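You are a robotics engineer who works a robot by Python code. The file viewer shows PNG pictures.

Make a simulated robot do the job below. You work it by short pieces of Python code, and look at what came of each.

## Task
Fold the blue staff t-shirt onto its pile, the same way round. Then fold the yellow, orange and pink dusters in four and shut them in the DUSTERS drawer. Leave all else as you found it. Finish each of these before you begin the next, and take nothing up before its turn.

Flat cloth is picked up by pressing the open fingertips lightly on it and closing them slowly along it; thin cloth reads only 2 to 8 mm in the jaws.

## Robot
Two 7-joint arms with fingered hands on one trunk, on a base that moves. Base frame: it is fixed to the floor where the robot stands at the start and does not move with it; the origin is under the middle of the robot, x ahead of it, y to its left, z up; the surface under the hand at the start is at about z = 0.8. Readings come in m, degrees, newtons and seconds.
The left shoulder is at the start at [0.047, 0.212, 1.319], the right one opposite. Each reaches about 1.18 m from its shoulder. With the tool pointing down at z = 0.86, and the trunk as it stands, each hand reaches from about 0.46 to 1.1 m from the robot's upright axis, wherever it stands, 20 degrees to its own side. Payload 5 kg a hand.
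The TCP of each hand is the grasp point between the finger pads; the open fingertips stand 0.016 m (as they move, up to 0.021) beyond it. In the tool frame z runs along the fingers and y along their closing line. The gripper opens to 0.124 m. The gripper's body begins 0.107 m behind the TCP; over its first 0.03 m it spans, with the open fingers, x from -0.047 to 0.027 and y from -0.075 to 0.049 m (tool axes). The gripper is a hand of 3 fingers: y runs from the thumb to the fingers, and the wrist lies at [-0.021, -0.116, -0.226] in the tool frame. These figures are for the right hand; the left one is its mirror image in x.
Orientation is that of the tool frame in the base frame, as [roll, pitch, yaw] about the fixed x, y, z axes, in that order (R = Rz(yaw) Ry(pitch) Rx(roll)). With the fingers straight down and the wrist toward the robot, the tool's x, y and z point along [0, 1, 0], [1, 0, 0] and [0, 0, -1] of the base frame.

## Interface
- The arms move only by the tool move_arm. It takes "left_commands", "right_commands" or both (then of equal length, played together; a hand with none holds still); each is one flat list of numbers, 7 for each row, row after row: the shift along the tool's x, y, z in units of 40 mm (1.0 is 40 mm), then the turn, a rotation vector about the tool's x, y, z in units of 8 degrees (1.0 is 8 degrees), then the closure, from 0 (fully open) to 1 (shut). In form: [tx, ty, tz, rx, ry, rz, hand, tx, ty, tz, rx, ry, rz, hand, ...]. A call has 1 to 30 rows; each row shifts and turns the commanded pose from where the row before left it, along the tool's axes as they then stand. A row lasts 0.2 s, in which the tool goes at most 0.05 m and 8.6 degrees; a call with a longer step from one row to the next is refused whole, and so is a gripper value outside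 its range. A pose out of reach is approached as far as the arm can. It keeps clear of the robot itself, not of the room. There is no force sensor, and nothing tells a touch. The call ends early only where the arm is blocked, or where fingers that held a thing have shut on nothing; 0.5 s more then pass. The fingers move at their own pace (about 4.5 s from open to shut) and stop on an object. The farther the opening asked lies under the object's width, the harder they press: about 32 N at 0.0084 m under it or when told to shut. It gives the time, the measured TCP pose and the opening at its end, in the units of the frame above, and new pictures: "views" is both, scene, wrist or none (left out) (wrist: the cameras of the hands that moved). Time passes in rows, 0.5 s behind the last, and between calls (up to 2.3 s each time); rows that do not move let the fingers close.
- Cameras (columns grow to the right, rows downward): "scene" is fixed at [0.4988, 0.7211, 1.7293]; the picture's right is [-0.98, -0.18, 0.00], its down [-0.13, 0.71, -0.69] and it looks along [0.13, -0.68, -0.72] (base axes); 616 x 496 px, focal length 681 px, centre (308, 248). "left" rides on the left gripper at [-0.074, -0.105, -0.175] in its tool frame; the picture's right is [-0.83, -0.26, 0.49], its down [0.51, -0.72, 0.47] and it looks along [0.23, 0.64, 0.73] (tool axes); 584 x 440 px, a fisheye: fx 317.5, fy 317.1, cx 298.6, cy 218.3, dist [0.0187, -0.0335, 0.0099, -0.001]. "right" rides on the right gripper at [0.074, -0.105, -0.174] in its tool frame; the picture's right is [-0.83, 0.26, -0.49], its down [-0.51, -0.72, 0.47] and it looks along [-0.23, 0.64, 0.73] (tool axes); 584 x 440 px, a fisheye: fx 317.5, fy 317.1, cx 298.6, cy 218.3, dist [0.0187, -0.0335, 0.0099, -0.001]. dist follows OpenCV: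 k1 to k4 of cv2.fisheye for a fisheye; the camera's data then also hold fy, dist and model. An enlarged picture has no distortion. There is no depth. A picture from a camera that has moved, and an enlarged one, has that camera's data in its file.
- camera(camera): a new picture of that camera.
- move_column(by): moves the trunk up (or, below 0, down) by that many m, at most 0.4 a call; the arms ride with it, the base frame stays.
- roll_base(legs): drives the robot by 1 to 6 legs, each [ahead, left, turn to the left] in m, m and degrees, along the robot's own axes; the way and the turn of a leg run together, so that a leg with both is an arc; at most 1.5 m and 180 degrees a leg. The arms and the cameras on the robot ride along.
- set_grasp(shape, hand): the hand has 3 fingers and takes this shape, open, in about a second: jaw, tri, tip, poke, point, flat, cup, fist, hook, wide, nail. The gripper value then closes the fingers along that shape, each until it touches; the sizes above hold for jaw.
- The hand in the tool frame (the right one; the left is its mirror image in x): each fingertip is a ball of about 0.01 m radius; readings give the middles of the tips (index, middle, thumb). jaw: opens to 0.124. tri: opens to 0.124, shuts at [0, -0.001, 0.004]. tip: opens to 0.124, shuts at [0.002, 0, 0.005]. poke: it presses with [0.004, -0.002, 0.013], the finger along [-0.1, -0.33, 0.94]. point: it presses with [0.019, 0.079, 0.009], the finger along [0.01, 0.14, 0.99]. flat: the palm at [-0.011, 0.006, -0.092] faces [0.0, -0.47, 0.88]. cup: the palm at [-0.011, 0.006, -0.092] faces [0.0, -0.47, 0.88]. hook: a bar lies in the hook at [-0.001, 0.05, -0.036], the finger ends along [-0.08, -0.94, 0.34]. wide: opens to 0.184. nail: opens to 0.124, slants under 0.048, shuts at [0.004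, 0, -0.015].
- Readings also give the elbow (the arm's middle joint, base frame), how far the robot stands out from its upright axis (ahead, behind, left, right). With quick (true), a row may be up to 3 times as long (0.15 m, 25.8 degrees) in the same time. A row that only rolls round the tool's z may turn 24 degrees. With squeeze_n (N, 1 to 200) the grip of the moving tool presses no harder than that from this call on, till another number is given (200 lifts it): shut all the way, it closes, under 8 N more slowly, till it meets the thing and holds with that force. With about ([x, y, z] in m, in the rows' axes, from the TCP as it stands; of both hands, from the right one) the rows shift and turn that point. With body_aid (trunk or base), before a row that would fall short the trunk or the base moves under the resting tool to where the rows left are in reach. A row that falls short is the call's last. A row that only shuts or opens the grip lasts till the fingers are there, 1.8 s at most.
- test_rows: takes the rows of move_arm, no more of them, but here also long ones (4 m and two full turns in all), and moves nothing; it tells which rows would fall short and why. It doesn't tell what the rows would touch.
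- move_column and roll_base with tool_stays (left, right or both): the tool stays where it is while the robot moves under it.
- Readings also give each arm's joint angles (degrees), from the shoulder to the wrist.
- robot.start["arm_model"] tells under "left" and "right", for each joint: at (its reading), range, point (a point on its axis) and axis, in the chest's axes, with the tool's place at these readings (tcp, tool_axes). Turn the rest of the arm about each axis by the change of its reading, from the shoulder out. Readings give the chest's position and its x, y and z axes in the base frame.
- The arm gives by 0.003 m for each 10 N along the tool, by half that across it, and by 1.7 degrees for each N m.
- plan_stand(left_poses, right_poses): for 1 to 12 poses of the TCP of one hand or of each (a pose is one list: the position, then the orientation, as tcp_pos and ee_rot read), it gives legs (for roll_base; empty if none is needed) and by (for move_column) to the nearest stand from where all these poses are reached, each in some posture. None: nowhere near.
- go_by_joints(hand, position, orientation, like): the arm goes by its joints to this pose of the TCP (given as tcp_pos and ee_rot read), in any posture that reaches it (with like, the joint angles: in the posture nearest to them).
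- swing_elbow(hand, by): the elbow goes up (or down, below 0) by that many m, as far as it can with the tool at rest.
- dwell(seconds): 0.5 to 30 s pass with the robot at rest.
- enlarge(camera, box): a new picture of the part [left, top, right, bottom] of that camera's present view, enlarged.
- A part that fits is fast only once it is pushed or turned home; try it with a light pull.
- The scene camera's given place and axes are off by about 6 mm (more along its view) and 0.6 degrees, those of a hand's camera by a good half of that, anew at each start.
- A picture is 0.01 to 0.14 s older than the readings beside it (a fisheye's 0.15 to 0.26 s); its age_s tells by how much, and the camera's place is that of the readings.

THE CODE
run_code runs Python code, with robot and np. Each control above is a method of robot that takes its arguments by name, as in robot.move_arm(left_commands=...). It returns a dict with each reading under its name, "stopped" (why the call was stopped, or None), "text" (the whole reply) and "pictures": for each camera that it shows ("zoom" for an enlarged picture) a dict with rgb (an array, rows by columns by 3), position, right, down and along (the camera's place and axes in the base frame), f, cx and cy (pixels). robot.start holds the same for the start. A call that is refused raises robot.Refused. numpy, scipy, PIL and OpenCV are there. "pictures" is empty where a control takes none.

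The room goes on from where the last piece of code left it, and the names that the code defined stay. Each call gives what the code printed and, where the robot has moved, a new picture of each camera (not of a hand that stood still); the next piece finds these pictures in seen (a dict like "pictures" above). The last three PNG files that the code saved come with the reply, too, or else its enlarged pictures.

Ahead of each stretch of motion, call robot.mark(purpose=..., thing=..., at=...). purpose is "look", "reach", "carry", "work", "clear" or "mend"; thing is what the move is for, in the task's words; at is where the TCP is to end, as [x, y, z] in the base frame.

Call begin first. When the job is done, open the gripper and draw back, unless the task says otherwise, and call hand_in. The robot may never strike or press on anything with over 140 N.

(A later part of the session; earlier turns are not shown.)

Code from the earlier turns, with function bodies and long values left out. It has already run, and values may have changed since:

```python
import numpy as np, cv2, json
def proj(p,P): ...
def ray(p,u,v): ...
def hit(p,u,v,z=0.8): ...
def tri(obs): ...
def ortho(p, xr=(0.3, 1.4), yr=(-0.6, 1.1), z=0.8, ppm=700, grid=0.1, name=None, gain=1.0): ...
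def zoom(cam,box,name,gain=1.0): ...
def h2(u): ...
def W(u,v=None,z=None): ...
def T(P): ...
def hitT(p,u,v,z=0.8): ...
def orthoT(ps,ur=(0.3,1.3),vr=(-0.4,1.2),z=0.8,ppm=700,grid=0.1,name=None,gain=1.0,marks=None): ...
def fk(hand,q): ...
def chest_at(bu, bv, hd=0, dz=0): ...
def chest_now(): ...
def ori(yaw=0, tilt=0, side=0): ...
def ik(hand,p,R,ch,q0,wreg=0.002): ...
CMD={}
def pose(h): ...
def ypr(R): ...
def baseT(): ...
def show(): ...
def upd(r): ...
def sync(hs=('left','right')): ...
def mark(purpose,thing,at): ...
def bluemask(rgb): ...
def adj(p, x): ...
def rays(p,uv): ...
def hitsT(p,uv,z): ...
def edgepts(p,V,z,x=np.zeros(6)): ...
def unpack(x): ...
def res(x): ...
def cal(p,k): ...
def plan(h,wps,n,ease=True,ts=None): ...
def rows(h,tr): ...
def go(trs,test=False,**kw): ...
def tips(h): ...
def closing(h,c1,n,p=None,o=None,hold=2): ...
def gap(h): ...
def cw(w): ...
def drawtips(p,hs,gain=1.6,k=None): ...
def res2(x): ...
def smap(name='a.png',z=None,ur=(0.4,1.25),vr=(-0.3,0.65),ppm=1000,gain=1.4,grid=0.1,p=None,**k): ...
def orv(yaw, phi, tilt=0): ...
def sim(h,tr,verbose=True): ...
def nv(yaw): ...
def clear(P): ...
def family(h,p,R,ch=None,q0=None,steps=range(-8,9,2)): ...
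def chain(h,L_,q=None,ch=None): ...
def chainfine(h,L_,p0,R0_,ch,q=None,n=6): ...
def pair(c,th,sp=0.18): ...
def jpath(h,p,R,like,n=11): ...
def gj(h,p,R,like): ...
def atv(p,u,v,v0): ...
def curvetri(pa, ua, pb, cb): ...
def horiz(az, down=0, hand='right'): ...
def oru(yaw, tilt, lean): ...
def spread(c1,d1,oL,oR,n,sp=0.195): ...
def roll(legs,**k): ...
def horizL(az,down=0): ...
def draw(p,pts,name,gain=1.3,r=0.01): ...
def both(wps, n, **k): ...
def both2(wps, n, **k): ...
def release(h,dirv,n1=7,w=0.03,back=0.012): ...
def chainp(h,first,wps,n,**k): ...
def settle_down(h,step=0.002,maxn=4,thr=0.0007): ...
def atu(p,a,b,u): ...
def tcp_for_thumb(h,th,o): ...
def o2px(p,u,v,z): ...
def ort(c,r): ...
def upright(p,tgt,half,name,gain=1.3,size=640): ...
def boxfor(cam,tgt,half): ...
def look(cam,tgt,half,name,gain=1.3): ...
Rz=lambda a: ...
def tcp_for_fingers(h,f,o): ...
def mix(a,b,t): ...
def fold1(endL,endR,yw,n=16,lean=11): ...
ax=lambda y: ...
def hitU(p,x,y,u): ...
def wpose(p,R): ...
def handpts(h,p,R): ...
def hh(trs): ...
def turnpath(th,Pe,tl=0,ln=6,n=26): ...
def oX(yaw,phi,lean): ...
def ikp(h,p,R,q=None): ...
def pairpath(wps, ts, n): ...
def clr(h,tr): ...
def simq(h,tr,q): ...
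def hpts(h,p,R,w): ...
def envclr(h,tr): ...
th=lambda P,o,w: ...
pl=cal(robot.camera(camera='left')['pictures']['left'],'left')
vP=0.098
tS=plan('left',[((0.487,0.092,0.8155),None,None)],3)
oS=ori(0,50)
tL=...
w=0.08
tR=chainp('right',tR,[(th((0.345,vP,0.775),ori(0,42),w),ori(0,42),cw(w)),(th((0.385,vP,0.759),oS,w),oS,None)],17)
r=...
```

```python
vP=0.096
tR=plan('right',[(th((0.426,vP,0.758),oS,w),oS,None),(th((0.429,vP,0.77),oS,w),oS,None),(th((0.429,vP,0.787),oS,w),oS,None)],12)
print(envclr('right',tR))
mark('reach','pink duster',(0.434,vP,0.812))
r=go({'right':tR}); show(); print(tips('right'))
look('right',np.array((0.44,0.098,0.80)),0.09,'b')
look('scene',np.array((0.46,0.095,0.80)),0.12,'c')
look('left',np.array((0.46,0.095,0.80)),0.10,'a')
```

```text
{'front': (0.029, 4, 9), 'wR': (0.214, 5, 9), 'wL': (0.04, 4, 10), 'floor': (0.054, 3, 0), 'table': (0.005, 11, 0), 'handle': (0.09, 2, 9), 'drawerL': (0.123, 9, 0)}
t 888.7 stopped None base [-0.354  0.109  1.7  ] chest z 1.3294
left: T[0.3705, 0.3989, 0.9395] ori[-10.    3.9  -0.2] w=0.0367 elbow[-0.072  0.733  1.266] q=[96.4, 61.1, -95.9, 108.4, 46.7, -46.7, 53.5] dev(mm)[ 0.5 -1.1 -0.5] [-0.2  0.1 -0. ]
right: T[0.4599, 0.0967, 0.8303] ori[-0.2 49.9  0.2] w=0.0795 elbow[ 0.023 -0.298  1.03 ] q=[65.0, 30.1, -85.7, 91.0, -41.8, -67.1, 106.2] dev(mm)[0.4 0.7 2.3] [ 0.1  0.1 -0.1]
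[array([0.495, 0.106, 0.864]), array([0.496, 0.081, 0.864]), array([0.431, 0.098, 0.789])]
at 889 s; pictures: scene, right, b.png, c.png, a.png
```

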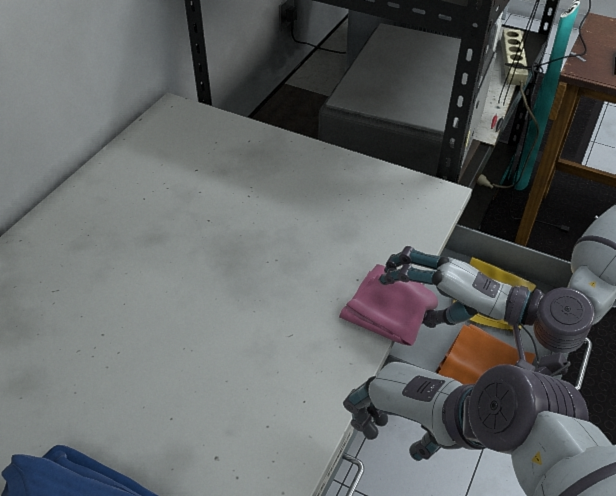

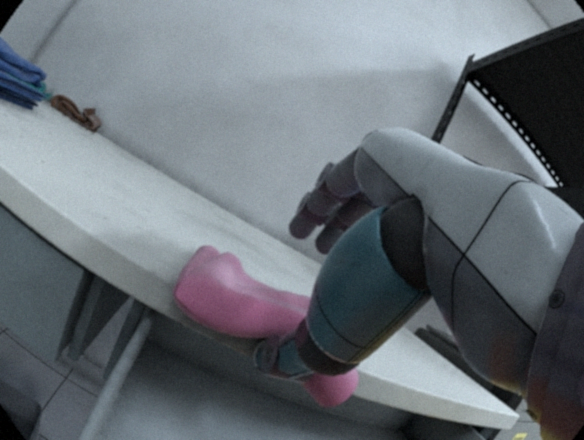

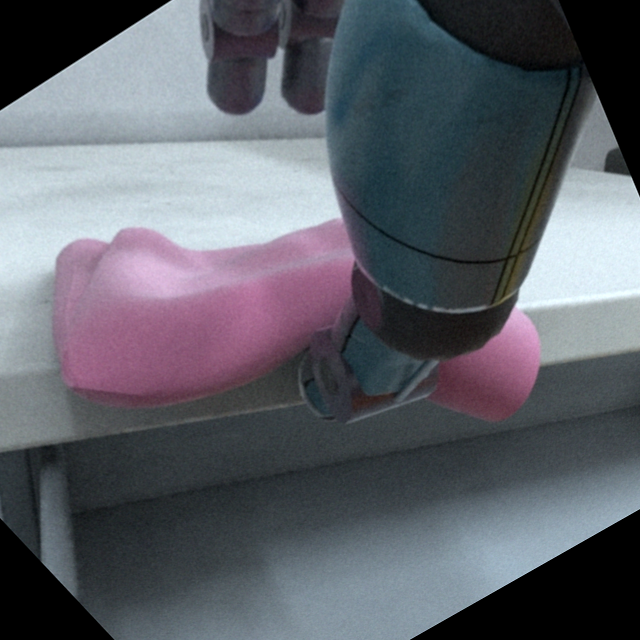

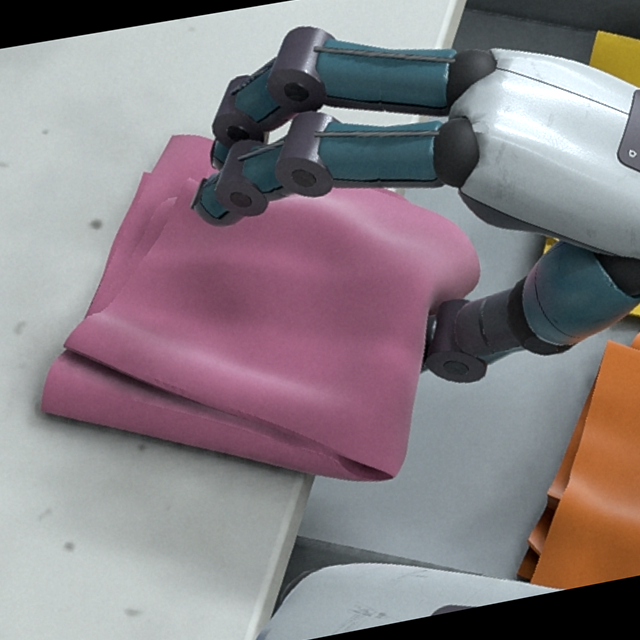

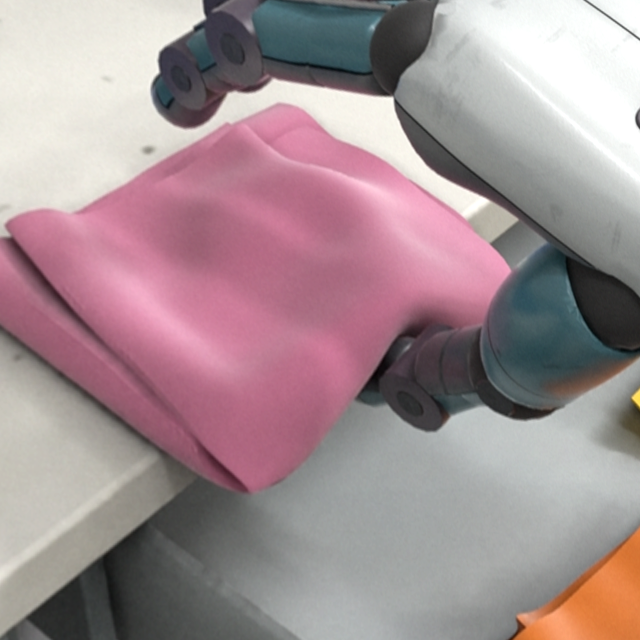

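```python
tR=closing('right',1.0,14,p=(0.435,vP,0.811),hold=3)
print(envclr('right',tR))
r=go({'right':tR}); show(); print(tips('right'))
look('right',np.array((0.44,0.098,0.80)),0.09,'b')
look('scene',np.array((0.46,0.095,0.80)),0.12,'c')
look('left',np.array((0.46,0.095,0.80)),0.10,'a')
```

```text
{'front': (0.041, 13, 9), 'wR': (0.219, 16, 9), 'wL': (0.052, 13, 10), 'floor': (0.084, 0, 0), 'table': (0.004, 16, 0), 'handle': (0.101, 13, 9), 'drawerL': (0.119, 13, 4)}
t 892.3 stopped None base [-0.354  0.109  1.7  ] chest z 1.3296
left: T[0.3705, 0.3989, 0.9394] ori[-10.    3.9  -0.2] w=0.0367 elbow[-0.072  0.733  1.266] q=[96.4, 61.0, -96.0, 108.4, 46.6, -46.7, 53.5] dev(mm)[ 0.5 -1.1 -0.6] [-0.2  0.1 -0. ]
right: T[0.4351, 0.0969, 0.8133] ori[-0.2 50.   0.2] w=0.0039 elbow[ 0.013 -0.301  1.021] q=[63.2, 30.5, -86.7, 92.3, -43.8, -69.0, 107.2] dev(mm)[0.1 0.9 2.3] [ 0.1 -0.  -0.1]
[array([0.444, 0.107, 0.818]), array([0.444, 0.081, 0.818]), array([0.43 , 0.097, 0.804])]
at 893 s; pictures: scene, right, b.png, c.png, a.png
```

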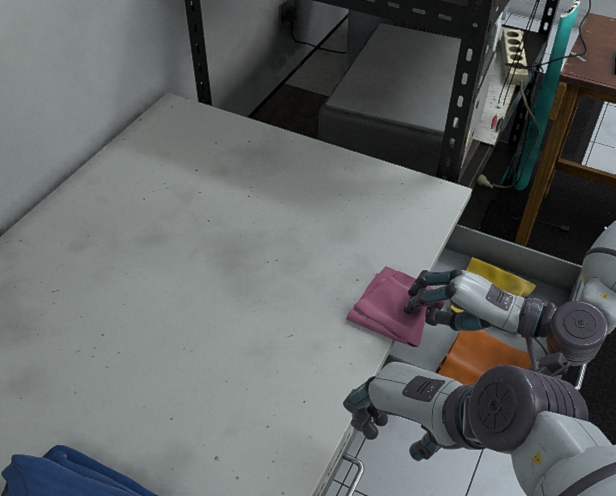

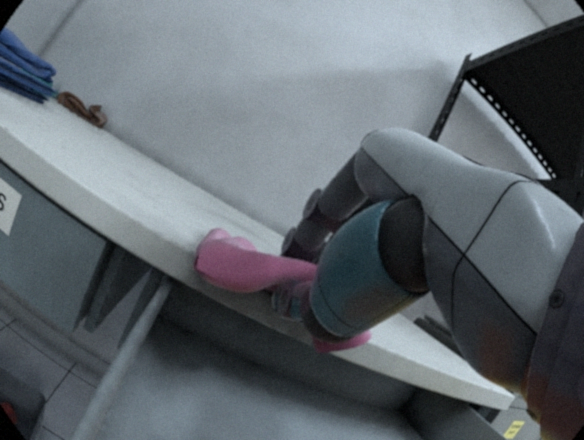

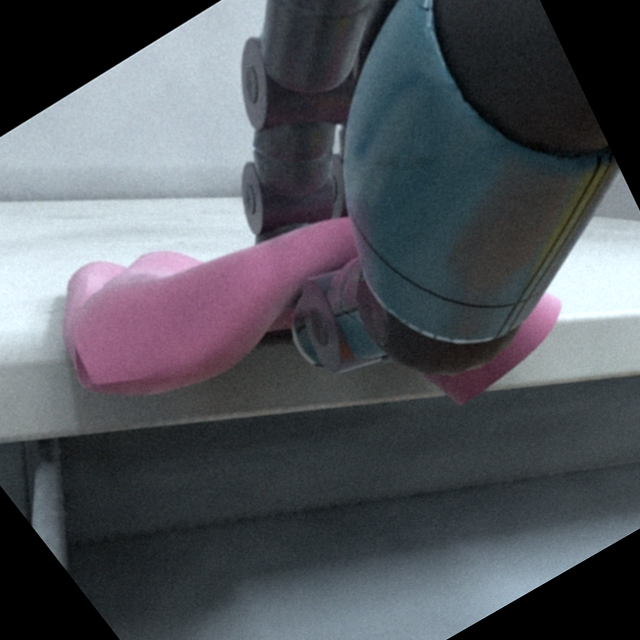

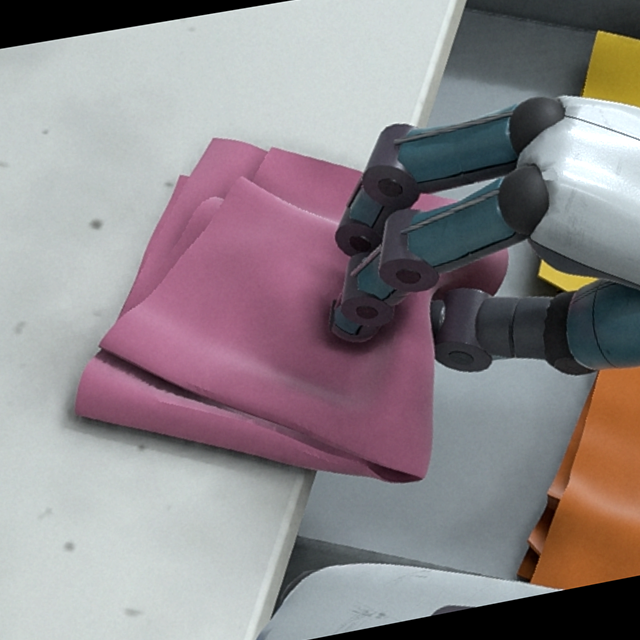

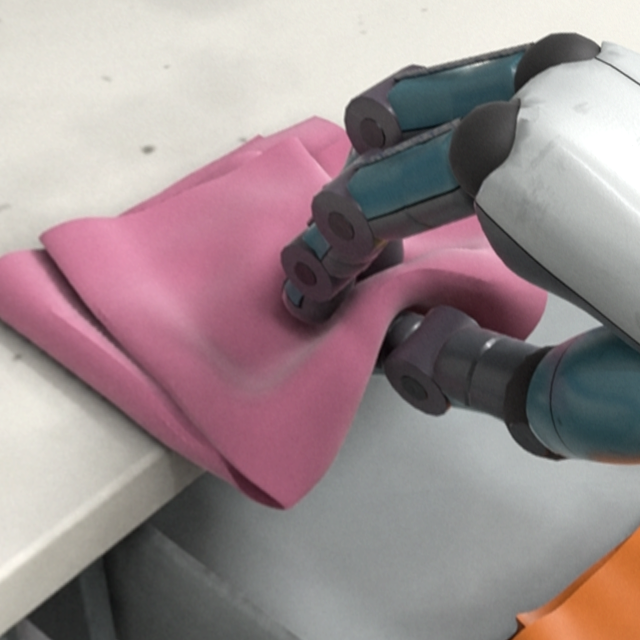

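```python
tR=plan('right',[((0.425,0.094,0.83),(0,40),None),((0.40,0.088,0.858),(0,18),None),((0.365,0.082,0.872),(0,-6),None),((0.352,0.079,0.855),(0,-12),None)],24,ts=[0.2,0.5,0.82,1.0])
print(envclr('right',tR)); print(hh({'right':tR}).min())
r=go({'right':tR},test=True)
if 'short' not in r['text']:
    mark('carry','pink duster',tR[-1][0])
    r=go({'right':tR}); show(); print(tips('right'))
    for cam,tg,hf,nm in (('right',(0.36,0.08,0.79),0.12,'b'),('scene',(0.36,0.08,0.78),0.14,'c'),('left',(0.38,0.08,0.79),0.12,'a')):
        try: look(cam,np.array(tg),hf,nm)
        except Exception as e: print(cam,e)
```

```text
{'front': (0.049, 0, 9), 'wR': (0.221, 0, 9), 'wL': (0.059, 0, 10), 'floor': (0.099, 0, 0), 'table': (0.005, 0, 0), 'handle': (0.108, 0, 9), 'drawerL': (0.12, 0, 4)}
0.151
right ik worst 0.0001 end q [ 78.  34. -77. 100.  42. -79.  67.] elbow [ 0.07  -0.329  1.121] wrist [0.286 0.058 1.1  ] clear: table 0.263 side table 0.511 rack 0.351 max v 0.075
right max step 0.007 4.0
every row is in reach
right fingertips at the last pose, as now bent (base frame): [[0.372, -0.012, 0.851], [0.363, -0.037, 0.851], [0.351, -0.015, 0.857]]
t 897.9 stopped None base [-0.354  0.109  1.7  ] chest z 1.3296
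left: T[0.3706, 0.399, 0.9396] ori[-10.    3.9  -0.2] w=0.0367 elbow[-0.072  0.733  1.266] q=[96.4, 61.0, -96.0, 108.4, 46.7, -46.7, 53.5] dev(mm)[ 0.6 -1.  -0.4] [-0.2  0.1 -0. ]
right: T[0.3515, 0.0804, 0.8567] ori[  0.1 -11.9  -0. ] w=0.0 elbow[ 0.069 -0.328  1.118] q=[77.3, 34.1, -76.5, 100.2, 41.5, -79.5, 67.0] dev(mm)[-0.5  1.4  1.7] [ 0.  -0.1  0.1]
[array([0.36, 0.09, 0.85]), array([0.358, 0.065, 0.851]), array([0.34 , 0.08 , 0.855])]
at 898 s; pictures: scene, right, b.png, c.png, a.png
```

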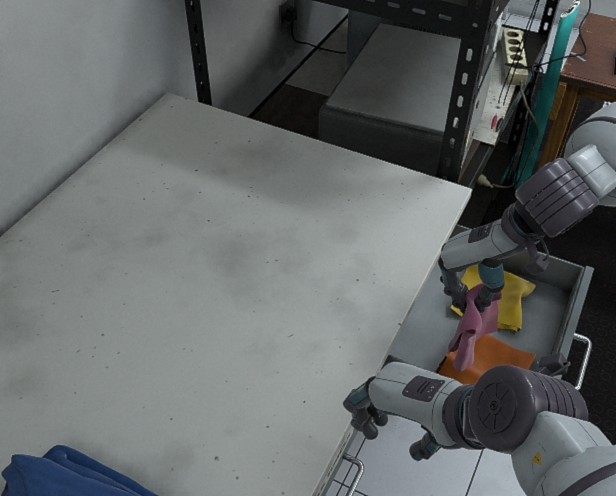

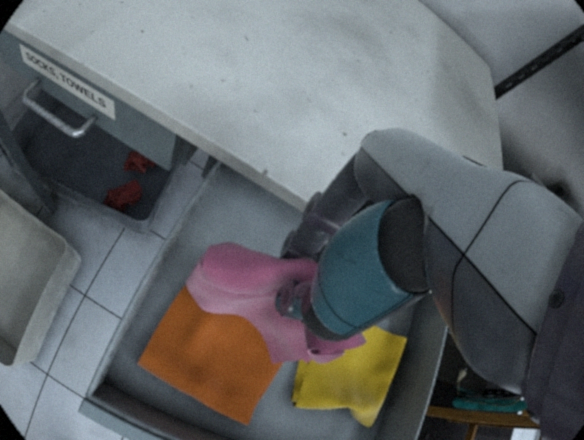

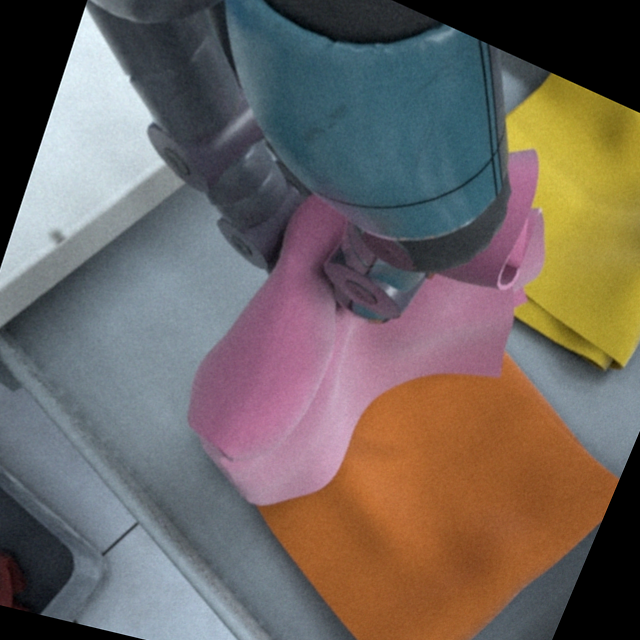

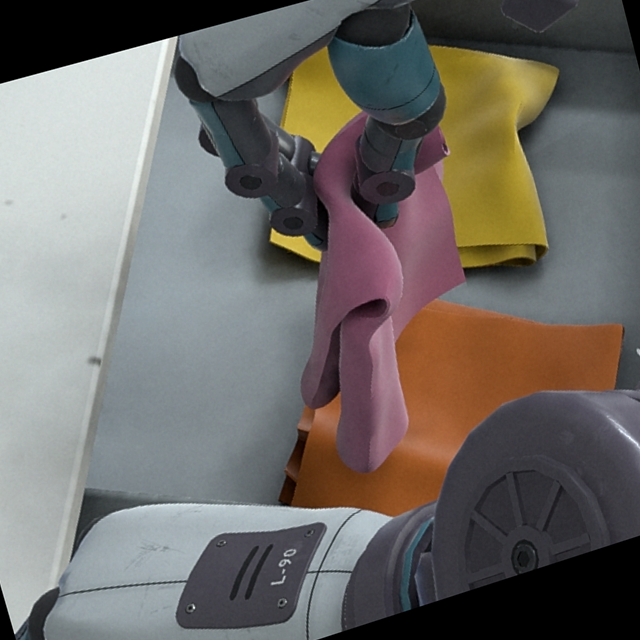

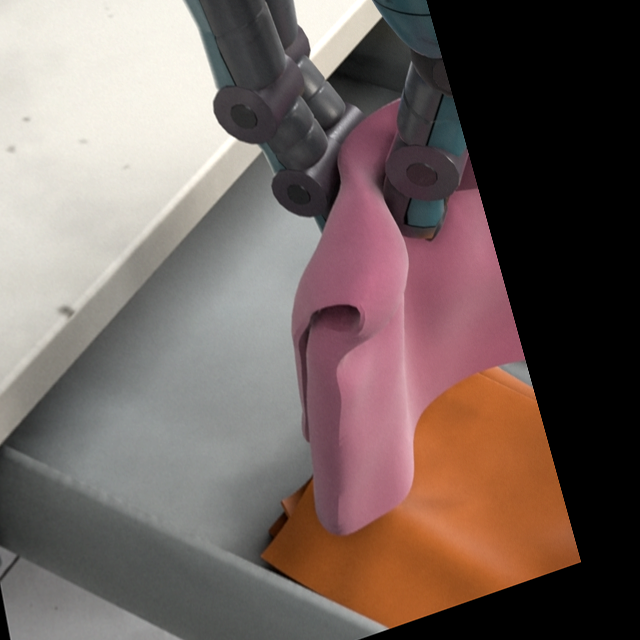

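```python
pb=look('right',np.array((0.36,0.08,0.79)),0.12,'b')
pc=look('scene',np.array((0.36,0.08,0.78)),0.14,'c')
pa=look('left',np.array((0.38,0.08,0.79)),0.12,'a')
```

```text
at 898 s; pictures: b.png, c.png, a.png
```

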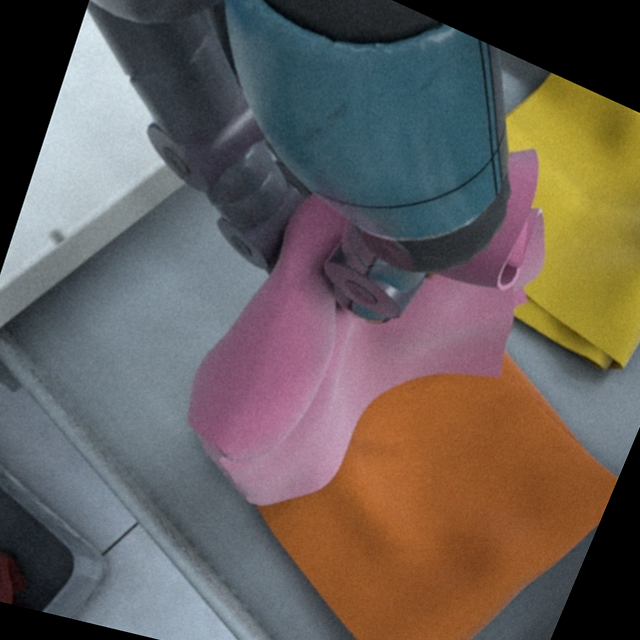

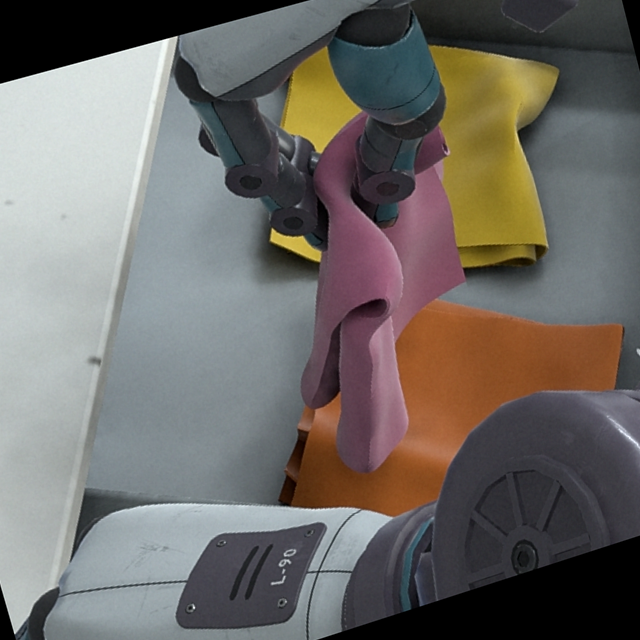

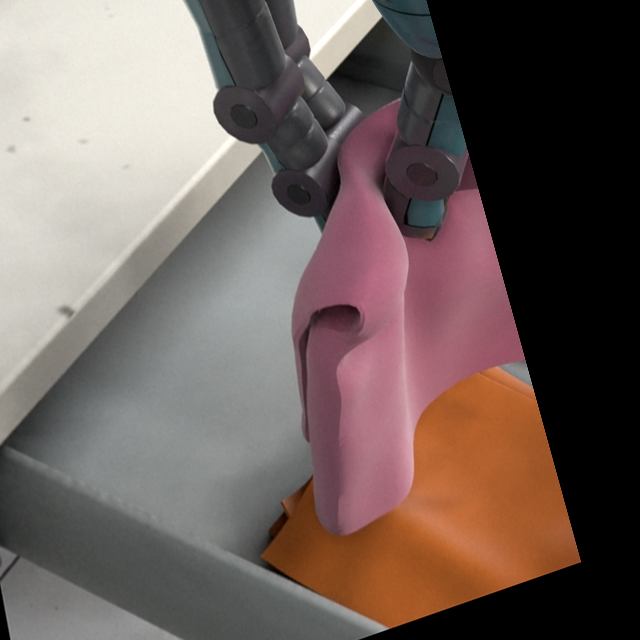

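```python
for nm,obs in (('bottom right',[(pb,500,376),(pc,465,283)]),('bottom left',[(pb,255,503),(pc,366,472),(pa,342,535)]),('crease left',[(pb,228,459),(pc,386,308),(pa,360,320)]),('crease right',[(pb,505,285),(pc,446,148)]),('bottom bulge',[(pb,330,485),(pc,409,425),(pa,412,488)])):
    X,e=tri(obs); print(nm,np.round(T(X),3),np.round(e,4))
```

```text
bottom right [0.299 0.037 0.761] [0.001 0.001]
bottom left [0.335 0.143 0.759] [0.003 0.002 0.004]
crease left [0.329 0.145 0.874] [0.003 0.002 0.005]
crease right [0.309 0.066 0.883] [0. 0.]
bottom bulge [0.319 0.118 0.765] [0.003 0.003 0.005]
at 898 s; pictures: none, as the robot has not moved
```

```python
tA=plan('right',[((0.395,0.078,0.842),(0,-2),None),((0.408,0.077,0.816),(0,4),None),((0.34,0.077,0.771),(0,7),None),((0.296,0.077,0.745),(0,6),None),((0.277,0.077,0.733),(0,2),None)],32,ts=[0.2,0.36,0.67,0.87,1.0])
print(envclr('right',tA))
for i,t in enumerate(tA): print(i,np.round(t[0],3),end='; ')
r=go({'right':tA},test=True)
if 'short' not in r['text']:
    k=17
    mark('carry','pink duster',tA[-1][0])
    r=go({'right':tA[:k]}); show()
    for cam,tg,hf,nm in (('right',(0.37,0.08,0.74),0.12,'b'),('scene',(0.36,0.08,0.74),0.14,'c'),('left',(0.39,0.08,0.74),0.12,'a')):
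        try: look(cam,np.array(tg),hf,nm)
        except Exception as e: print(cam,e)
```

```text
{'front': (0.022, 31, 2), 'wR': (0.219, 31, 7), 'wL': (0.072, 31, 4), 'floor': (0.025, 31, 5), 'table': (0.018, 12, 4), 'handle': (0.073, 31, 1), 'drawerL': (0.139, 13, 4)}
0 [0.357 0.079 0.855]; 1 [0.362 0.079 0.854]; 2 [0.368 0.079 0.853]; 3 [0.374 0.079 0.852]; 4 [0.379 0.078 0.85 ]; 5 [0.385 0.078 0.848]; 6 [0.39  0.078 0.845]; 7 [0.395 0.078 0.842]; 8 [0.399 0.078 0.838]; 9 [0.403 0.077 0.832]; 10 [0.406 0.077 0.826]; 11 [0.408 0.077 0.819]; 12 [0.407 0.077 0.813]; 13 [0.403 0.077 0.807]; 14 [0.396 0.077 0.801]; 15 [0.387 0.077 0.795]; 16 [0.375 0.077 0.789]; 17 [0.364 0.077 0.784]; 18 [0.353 0.077 0.778]; 19 [0.343 0.077 0.773]; 20 [0.334 0.077 0.767]; 21 [0.326 0.077 0.762]; 22 [0.317 0.077 0.758]; 23 [0.31  0.077 0.753]; 24 [0.303 0.077 0.749]; 25 [0.297 0.077 0.746]; 26 [0.292 0.077 0.743]; 27 [0.288 0.077 0.74 ]; 28 [0.285 0.077 0.738]; 29 [0.282 0.077 0.736]; 30 [0.279 0.077 0.734]; 31 [0.277 0.077 0.733]; right ik worst 0.0001 end q [ 64.  37. -83. 107.  11. -72.  82.] elbow [-0.    -0.35   1.045] wrist [0.153 0.056 0.954] clear: table 0.28 side table 0.547 rack 0.35 max v 0.058
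right max step 0.013 1.6
every row is in reach
right fingertips at the last pose, as now bent (base frame): [[0.303, 0.004, 0.733], [0.294, -0.019, 0.734], [0.282, 0.0, 0.734]]
t 902.4 stopped None base [-0.354  0.109  1.7  ] chest z 1.3296
left: T[0.3707, 0.399, 0.9395] ori[-10.    3.9  -0.2] w=0.0367 elbow[-0.072  0.733  1.266] q=[96.4, 61.0, -96.0, 108.4, 46.7, -46.7, 53.5] dev(mm)[ 0.7 -1.  -0.5] [-0.2  0.1 -0. ]
right: T[0.3747, 0.0786, 0.7911] ori[ 0.1  5.8 -0. ] w=0.0 elbow[ 0.038 -0.332  1.075] q=[70.4, 34.7, -80.4, 100.4, 15.6, -69.4, 77.3] dev(mm)[-0.7  1.6  1.9] [ 0.  -0.1  0.1]
at 902 s; pictures: scene, right, b.png, c.png, a.png
```

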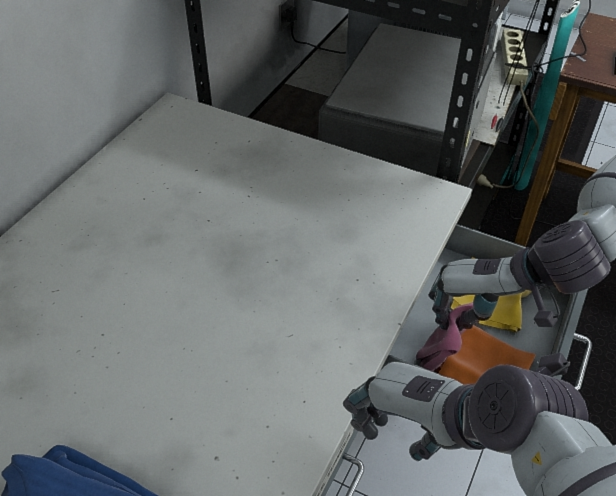

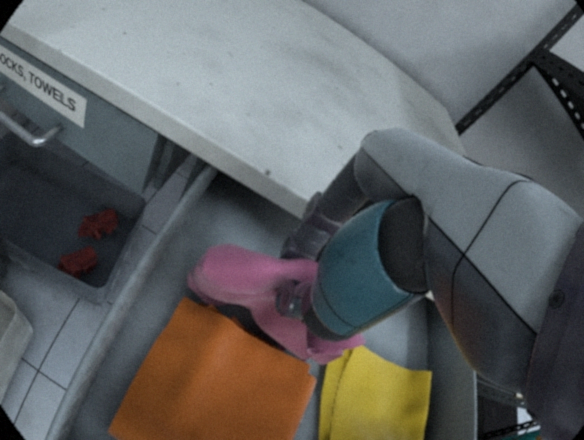

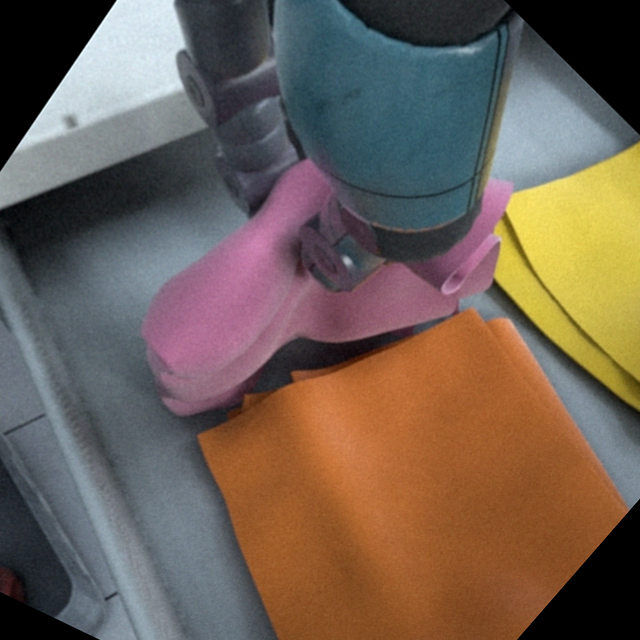

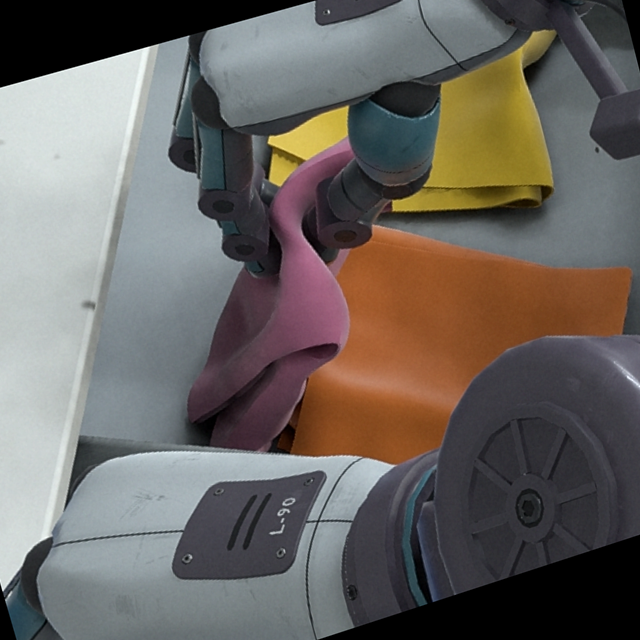

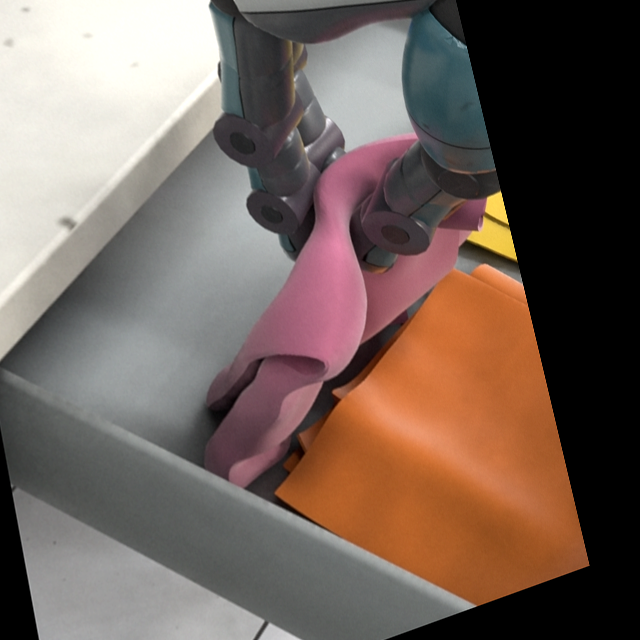

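```python
show(); print(k,len(tA),np.round(CMD['right'][0],3))
for cam,tg,hf,nm in (('right',(0.37,0.08,0.73),0.10,'b'),('scene',(0.38,0.08,0.73),0.10,'c'),('left',(0.39,0.10,0.73),0.10,'a')):
    try: globals()['p'+nm]=look(cam,np.array(tg),hf,nm,1.6)
    except Exception as e: print(cam,e)
```

```text
t 902.4 stopped None base [-0.354  0.109  1.7  ] chest z 1.3296
left: T[0.3707, 0.399, 0.9395] ori[-10.    3.9  -0.2] w=0.0367 elbow[-0.072  0.733  1.266] q=[96.4, 61.0, -96.0, 108.4, 46.7, -46.7, 53.5] dev(mm)[ 0.7 -1.  -0.5] [-0.2  0.1 -0. ]
right: T[0.3747, 0.0786, 0.7911] ori[ 0.1  5.8 -0. ] w=0.0 elbow[ 0.038 -0.332  1.075] q=[70.4, 34.7, -80.4, 100.4, 15.6, -69.4, 77.3] dev(mm)[-0.7  1.6  1.9] [ 0.  -0.1  0.1]
17 32 [0.375 0.077 0.789]
at 902 s; pictures: b.png, c.png, a.png
```

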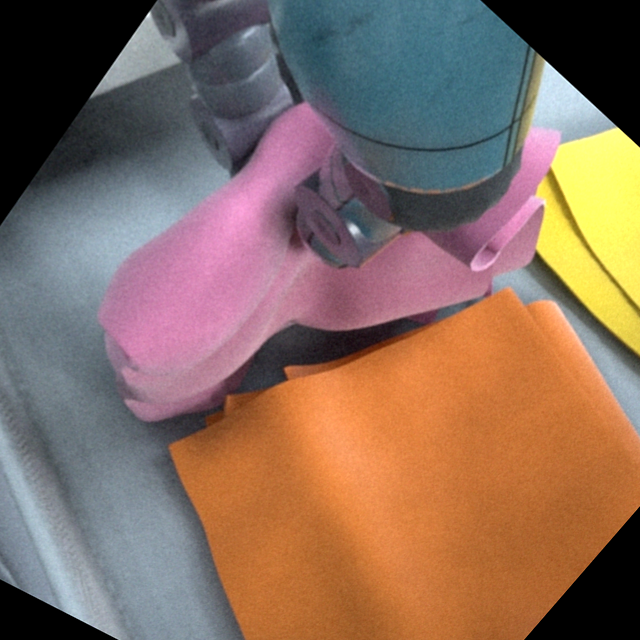

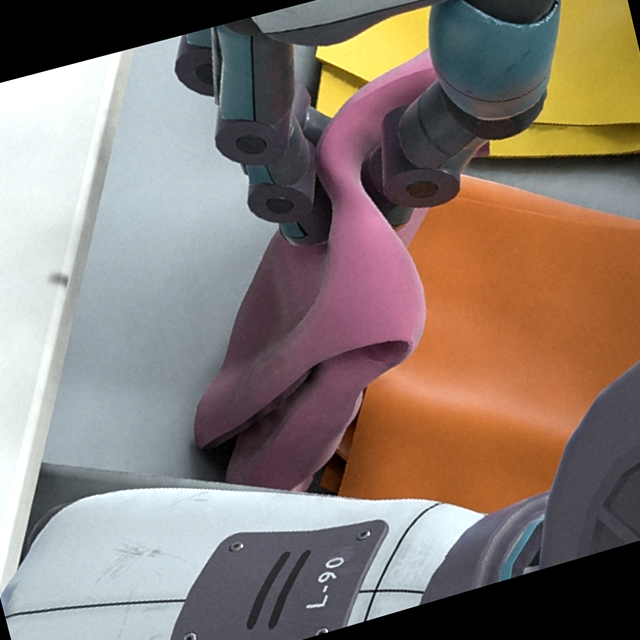

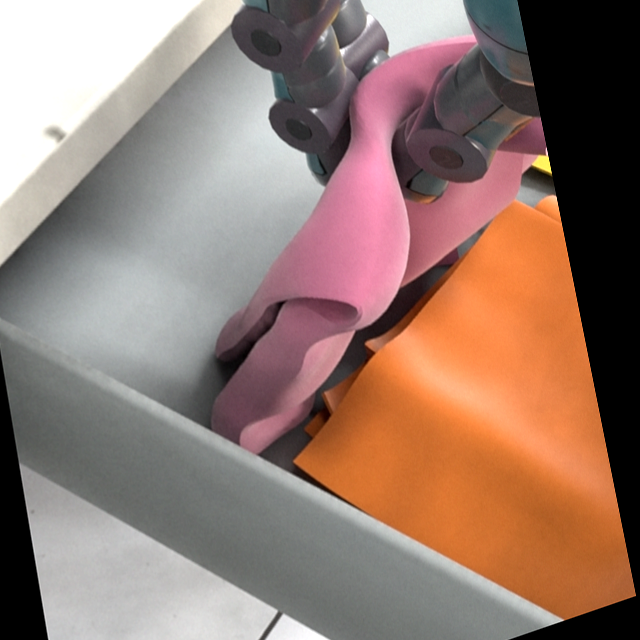

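```python
tB=plan('right',[((0.345,0.077,0.785),(0,8),None),((0.315,0.077,0.766),(0,9),None),((0.292,0.077,0.745),(0,7),None),((0.279,0.077,0.735),(0,4),None)],18)
print(envclr('right',tB))
mark('carry','pink duster',tB[-1][0])
r=go({'right':tB}); show()
for cam,tg,hf,nm in (('right',(0.32,0.08,0.72),0.11,'b'),('scene',(0.33,0.08,0.72),0.11,'c'),('left',(0.36,0.10,0.72),0.10,'a')):
    try: globals()['p'+nm]=look(cam,np.array(tg),hf,nm,1.5)
    except Exception as e: print(cam,e)
```

```text
{'front': (0.022, 17, 2), 'wR': (0.219, 17, 7), 'wL': (0.072, 17, 4), 'floor': (0.027, 17, 0), 'table': (0.034, 0, 6), 'handle': (0.075, 17, 1), 'drawerL': (0.147, 0, 4)}
t 906.5 stopped None base [-0.354  0.109  1.7  ] chest z 1.3296
left: T[0.3706, 0.3989, 0.9395] ori[-10.    3.9  -0.2] w=0.0367 elbow[-0.072  0.733  1.266] q=[96.4, 61.0, -96.0, 108.4, 46.7, -46.7, 53.5] dev(mm)[ 0.6 -1.1 -0.5] [-0.2  0.1 -0. ]
right: T[0.2784, 0.0783, 0.7367] ori[0.1 4.2 0. ] w=0.0 elbow[-0.    -0.351  1.046] q=[64.0, 37.2, -84.0, 107.7, 8.6, -72.4, 83.8] dev(mm)[-0.6  1.3  1.7] [ 0.  -0.2  0.1]
at 907 s; pictures: scene, right, b.png, c.png, a.png
```

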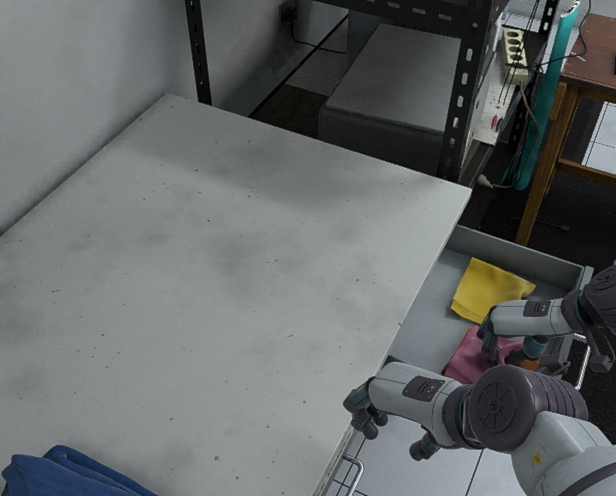

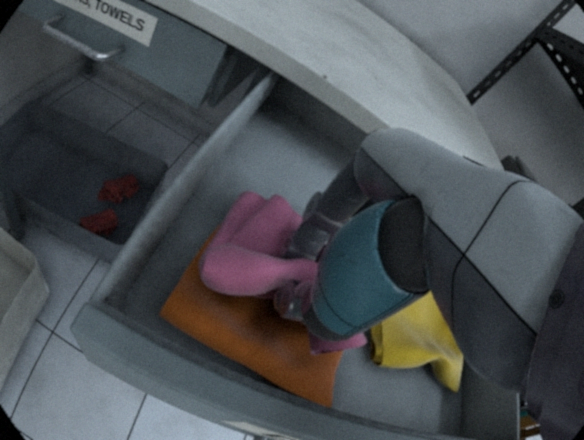

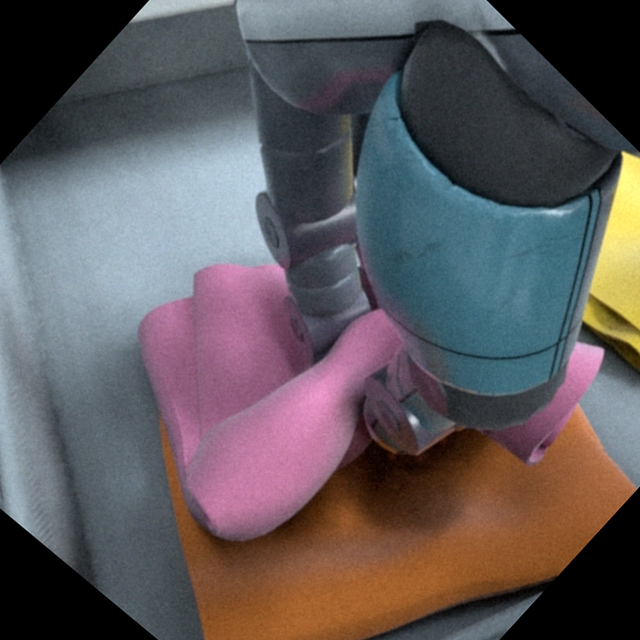

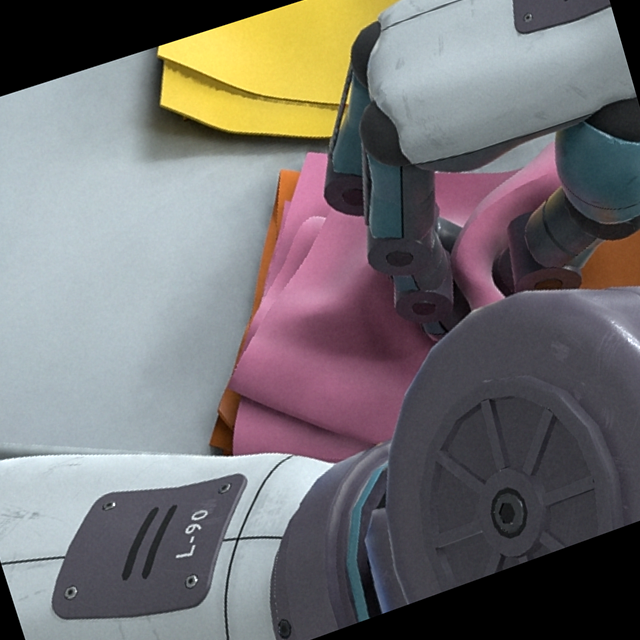

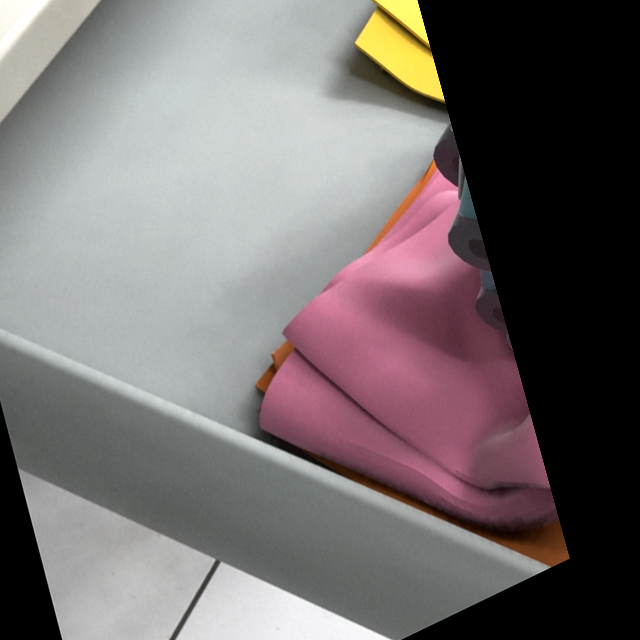

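```python
t2=closing('right',cw(0.034),8,p=(0.275,0.077,0.735),o=ori(0,1),hold=1)
print(envclr('right',t2))
mark('clear','pink duster',t2[-1][0])
r=go({'right':t2}); show(); print(tips('right'))
for cam,tg,hf,nm in (('right',(0.29,0.08,0.72),0.11,'b'),('scene',(0.30,0.08,0.72),0.11,'c')):
    try: globals()['p'+nm]=look(cam,np.array(tg),hf,nm,1.5)
    except Exception as e: print(cam,e)
p=cal(robot.camera(camera='right')['pictures']['right'],'right')
_=orthoT([p],(0.18,0.45),(-0.2,0.2),0.715,2000,0.05,'a.png',1.4)
```

```text
{'front': (0.015, 8, 2), 'wR': (0.219, 0, 7), 'wL': (0.072, 8, 4), 'floor': (0.027, 8, 5), 'table': (0.092, 7, 6), 'handle': (0.062, 7, 1), 'drawerL': (0.173, 7, 6)}
t 908.8 stopped None base [-0.354  0.109  1.7  ] chest z 1.3296
left: T[0.3705, 0.3989, 0.9395] ori[-10.    3.9  -0.2] w=0.0367 elbow[-0.072  0.733  1.266] q=[96.4, 61.0, -96.0, 108.4, 46.7, -46.7, 53.5] dev(mm)[ 0.5 -1.1 -0.5] [-0.2  0.1 -0. ]
right: T[0.2744, 0.0782, 0.7371] ori[0.1 1.1 0.2] w=0.0315 elbow[ 0.003 -0.351  1.048] q=[64.5, 37.1, -83.3, 107.5, 12.7, -72.7, 82.1] dev(mm)[-0.6  1.2  2.1] [ 0.2 -0.1  0.1]
[array([0.301, 0.087, 0.733]), array([0.3  , 0.062, 0.733]), array([0.247, 0.078, 0.733])]
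at 909 s; pictures: scene, right, b.png, c.png, a.png
```

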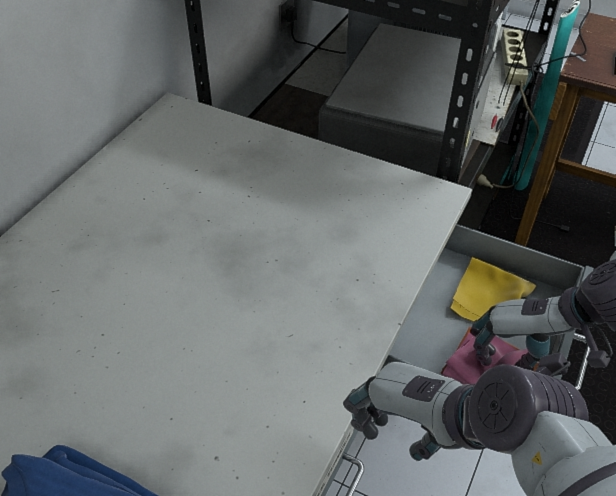

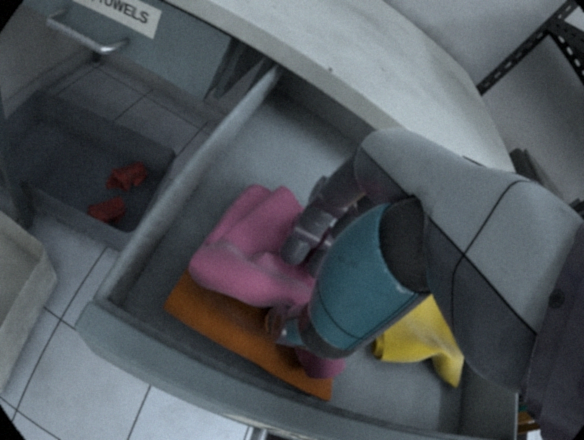

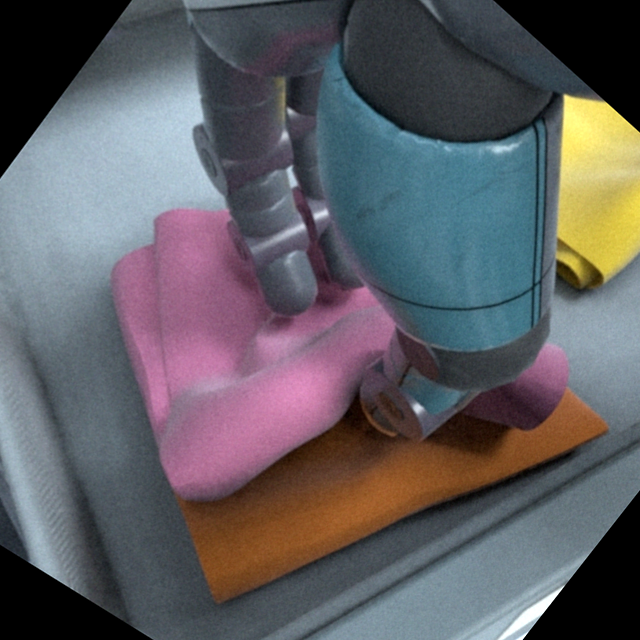

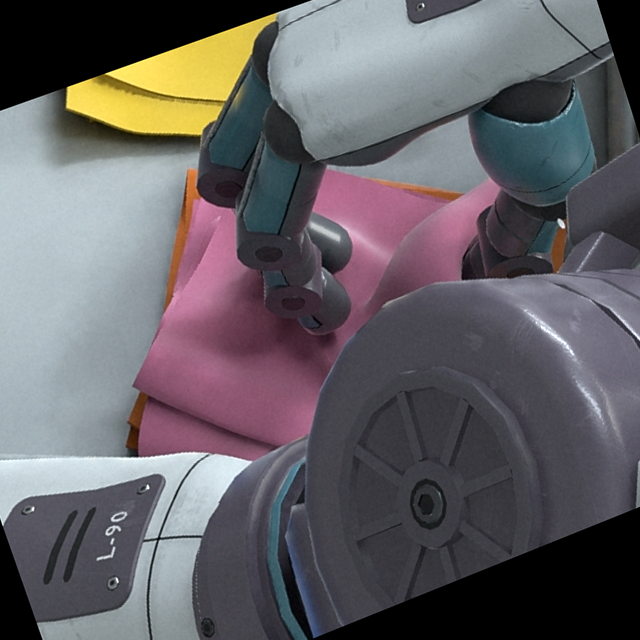

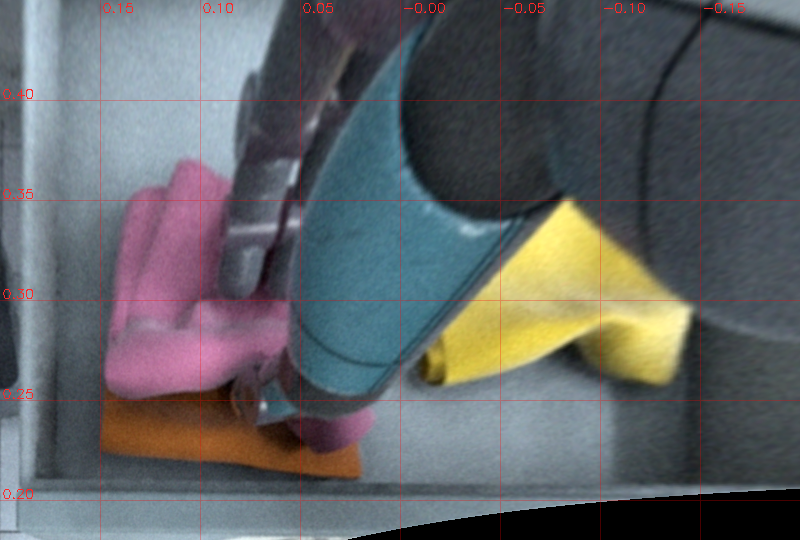

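```python
w=0.034
o1=ori(0,-11); o2=ori(0,-7)
tR=plan('right',[(th((0.229,0.077,0.741),o1,w),o1,None),(th((0.224,0.077,0.765),o2,w),o2,None),((0.252,0.075,0.81),(0,2),None),((0.235,0.06,0.83),(4,10),None)],18,ts=[0.33,0.53,0.8,1.0])
print(envclr('right',tR))
r=go({'right':tR},test=True)
if 'short' not in r['text'] and envclr('right',tR)['front'][0]>=0.006:
    mark('clear','pink duster',tR[-1][0])
    r=go({'right':tR}); show()
    for cam,tg,hf,nm in (('right',(0.29,0.08,0.72),0.11,'b'),('scene',(0.31,0.0,0.72),0.16,'c')):
        try: globals()['p'+nm]=look(cam,np.array(tg),hf,nm,1.5)
        except Exception as e: print(cam,e)
    p=cal(robot.camera(camera='right')['pictures']['right'],'right')
    _=orthoT([p],(0.18,0.45),(-0.2,0.2),0.715,2000,0.05,'a.png',1.4)
```

```text
{'front': (0.009, 7, 1), 'wR': (0.22, 1, 7), 'wL': (0.072, 9, 4), 'floor': (0.025, 5, 5), 'table': (0.094, 0, 6), 'handle': (0.051, 6, 0), 'drawerL': (0.174, 0, 6)}
right ik worst 0.0002 end q [ 66.  44. -84. 124.   5. -78.  83.] elbow [-0.016 -0.401  1.081] wrist [0.084 0.028 1.032] clear: table 0.314 side table 0.548 rack 0.417 max v 0.056
right max step 0.013 2.4
every row is in reach
right fingertips at the last pose, as now bent (base frame): [[0.27, -0.002, 0.831], [0.264, -0.027, 0.831], [0.217, 0.0, 0.823]]
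t 913.0 stopped None base [-0.354  0.109  1.7  ] chest z 1.3302
left: T[0.3706, 0.399, 0.9394] ori[-10.    3.9  -0.2] w=0.0367 elbow[-0.072  0.733  1.267] q=[96.3, 61.0, -96.0, 108.3, 46.6, -46.6, 53.5] dev(mm)[ 0.6 -1.  -0.6] [-0.2  0.1 -0. ]
right: T[0.234, 0.0618, 0.8316] ori[ 3.9 10.   0.1] w=0.0317 elbow[-0.015 -0.4    1.082] q=[66.1, 44.3, -84.2, 123.7, 5.4, -78.1, 83.6] dev(mm)[-1.   1.8  1.6] [ 0.1  0.  -0.1]
at 913 s; pictures: scene, right, b.png, c.png, a.png
```

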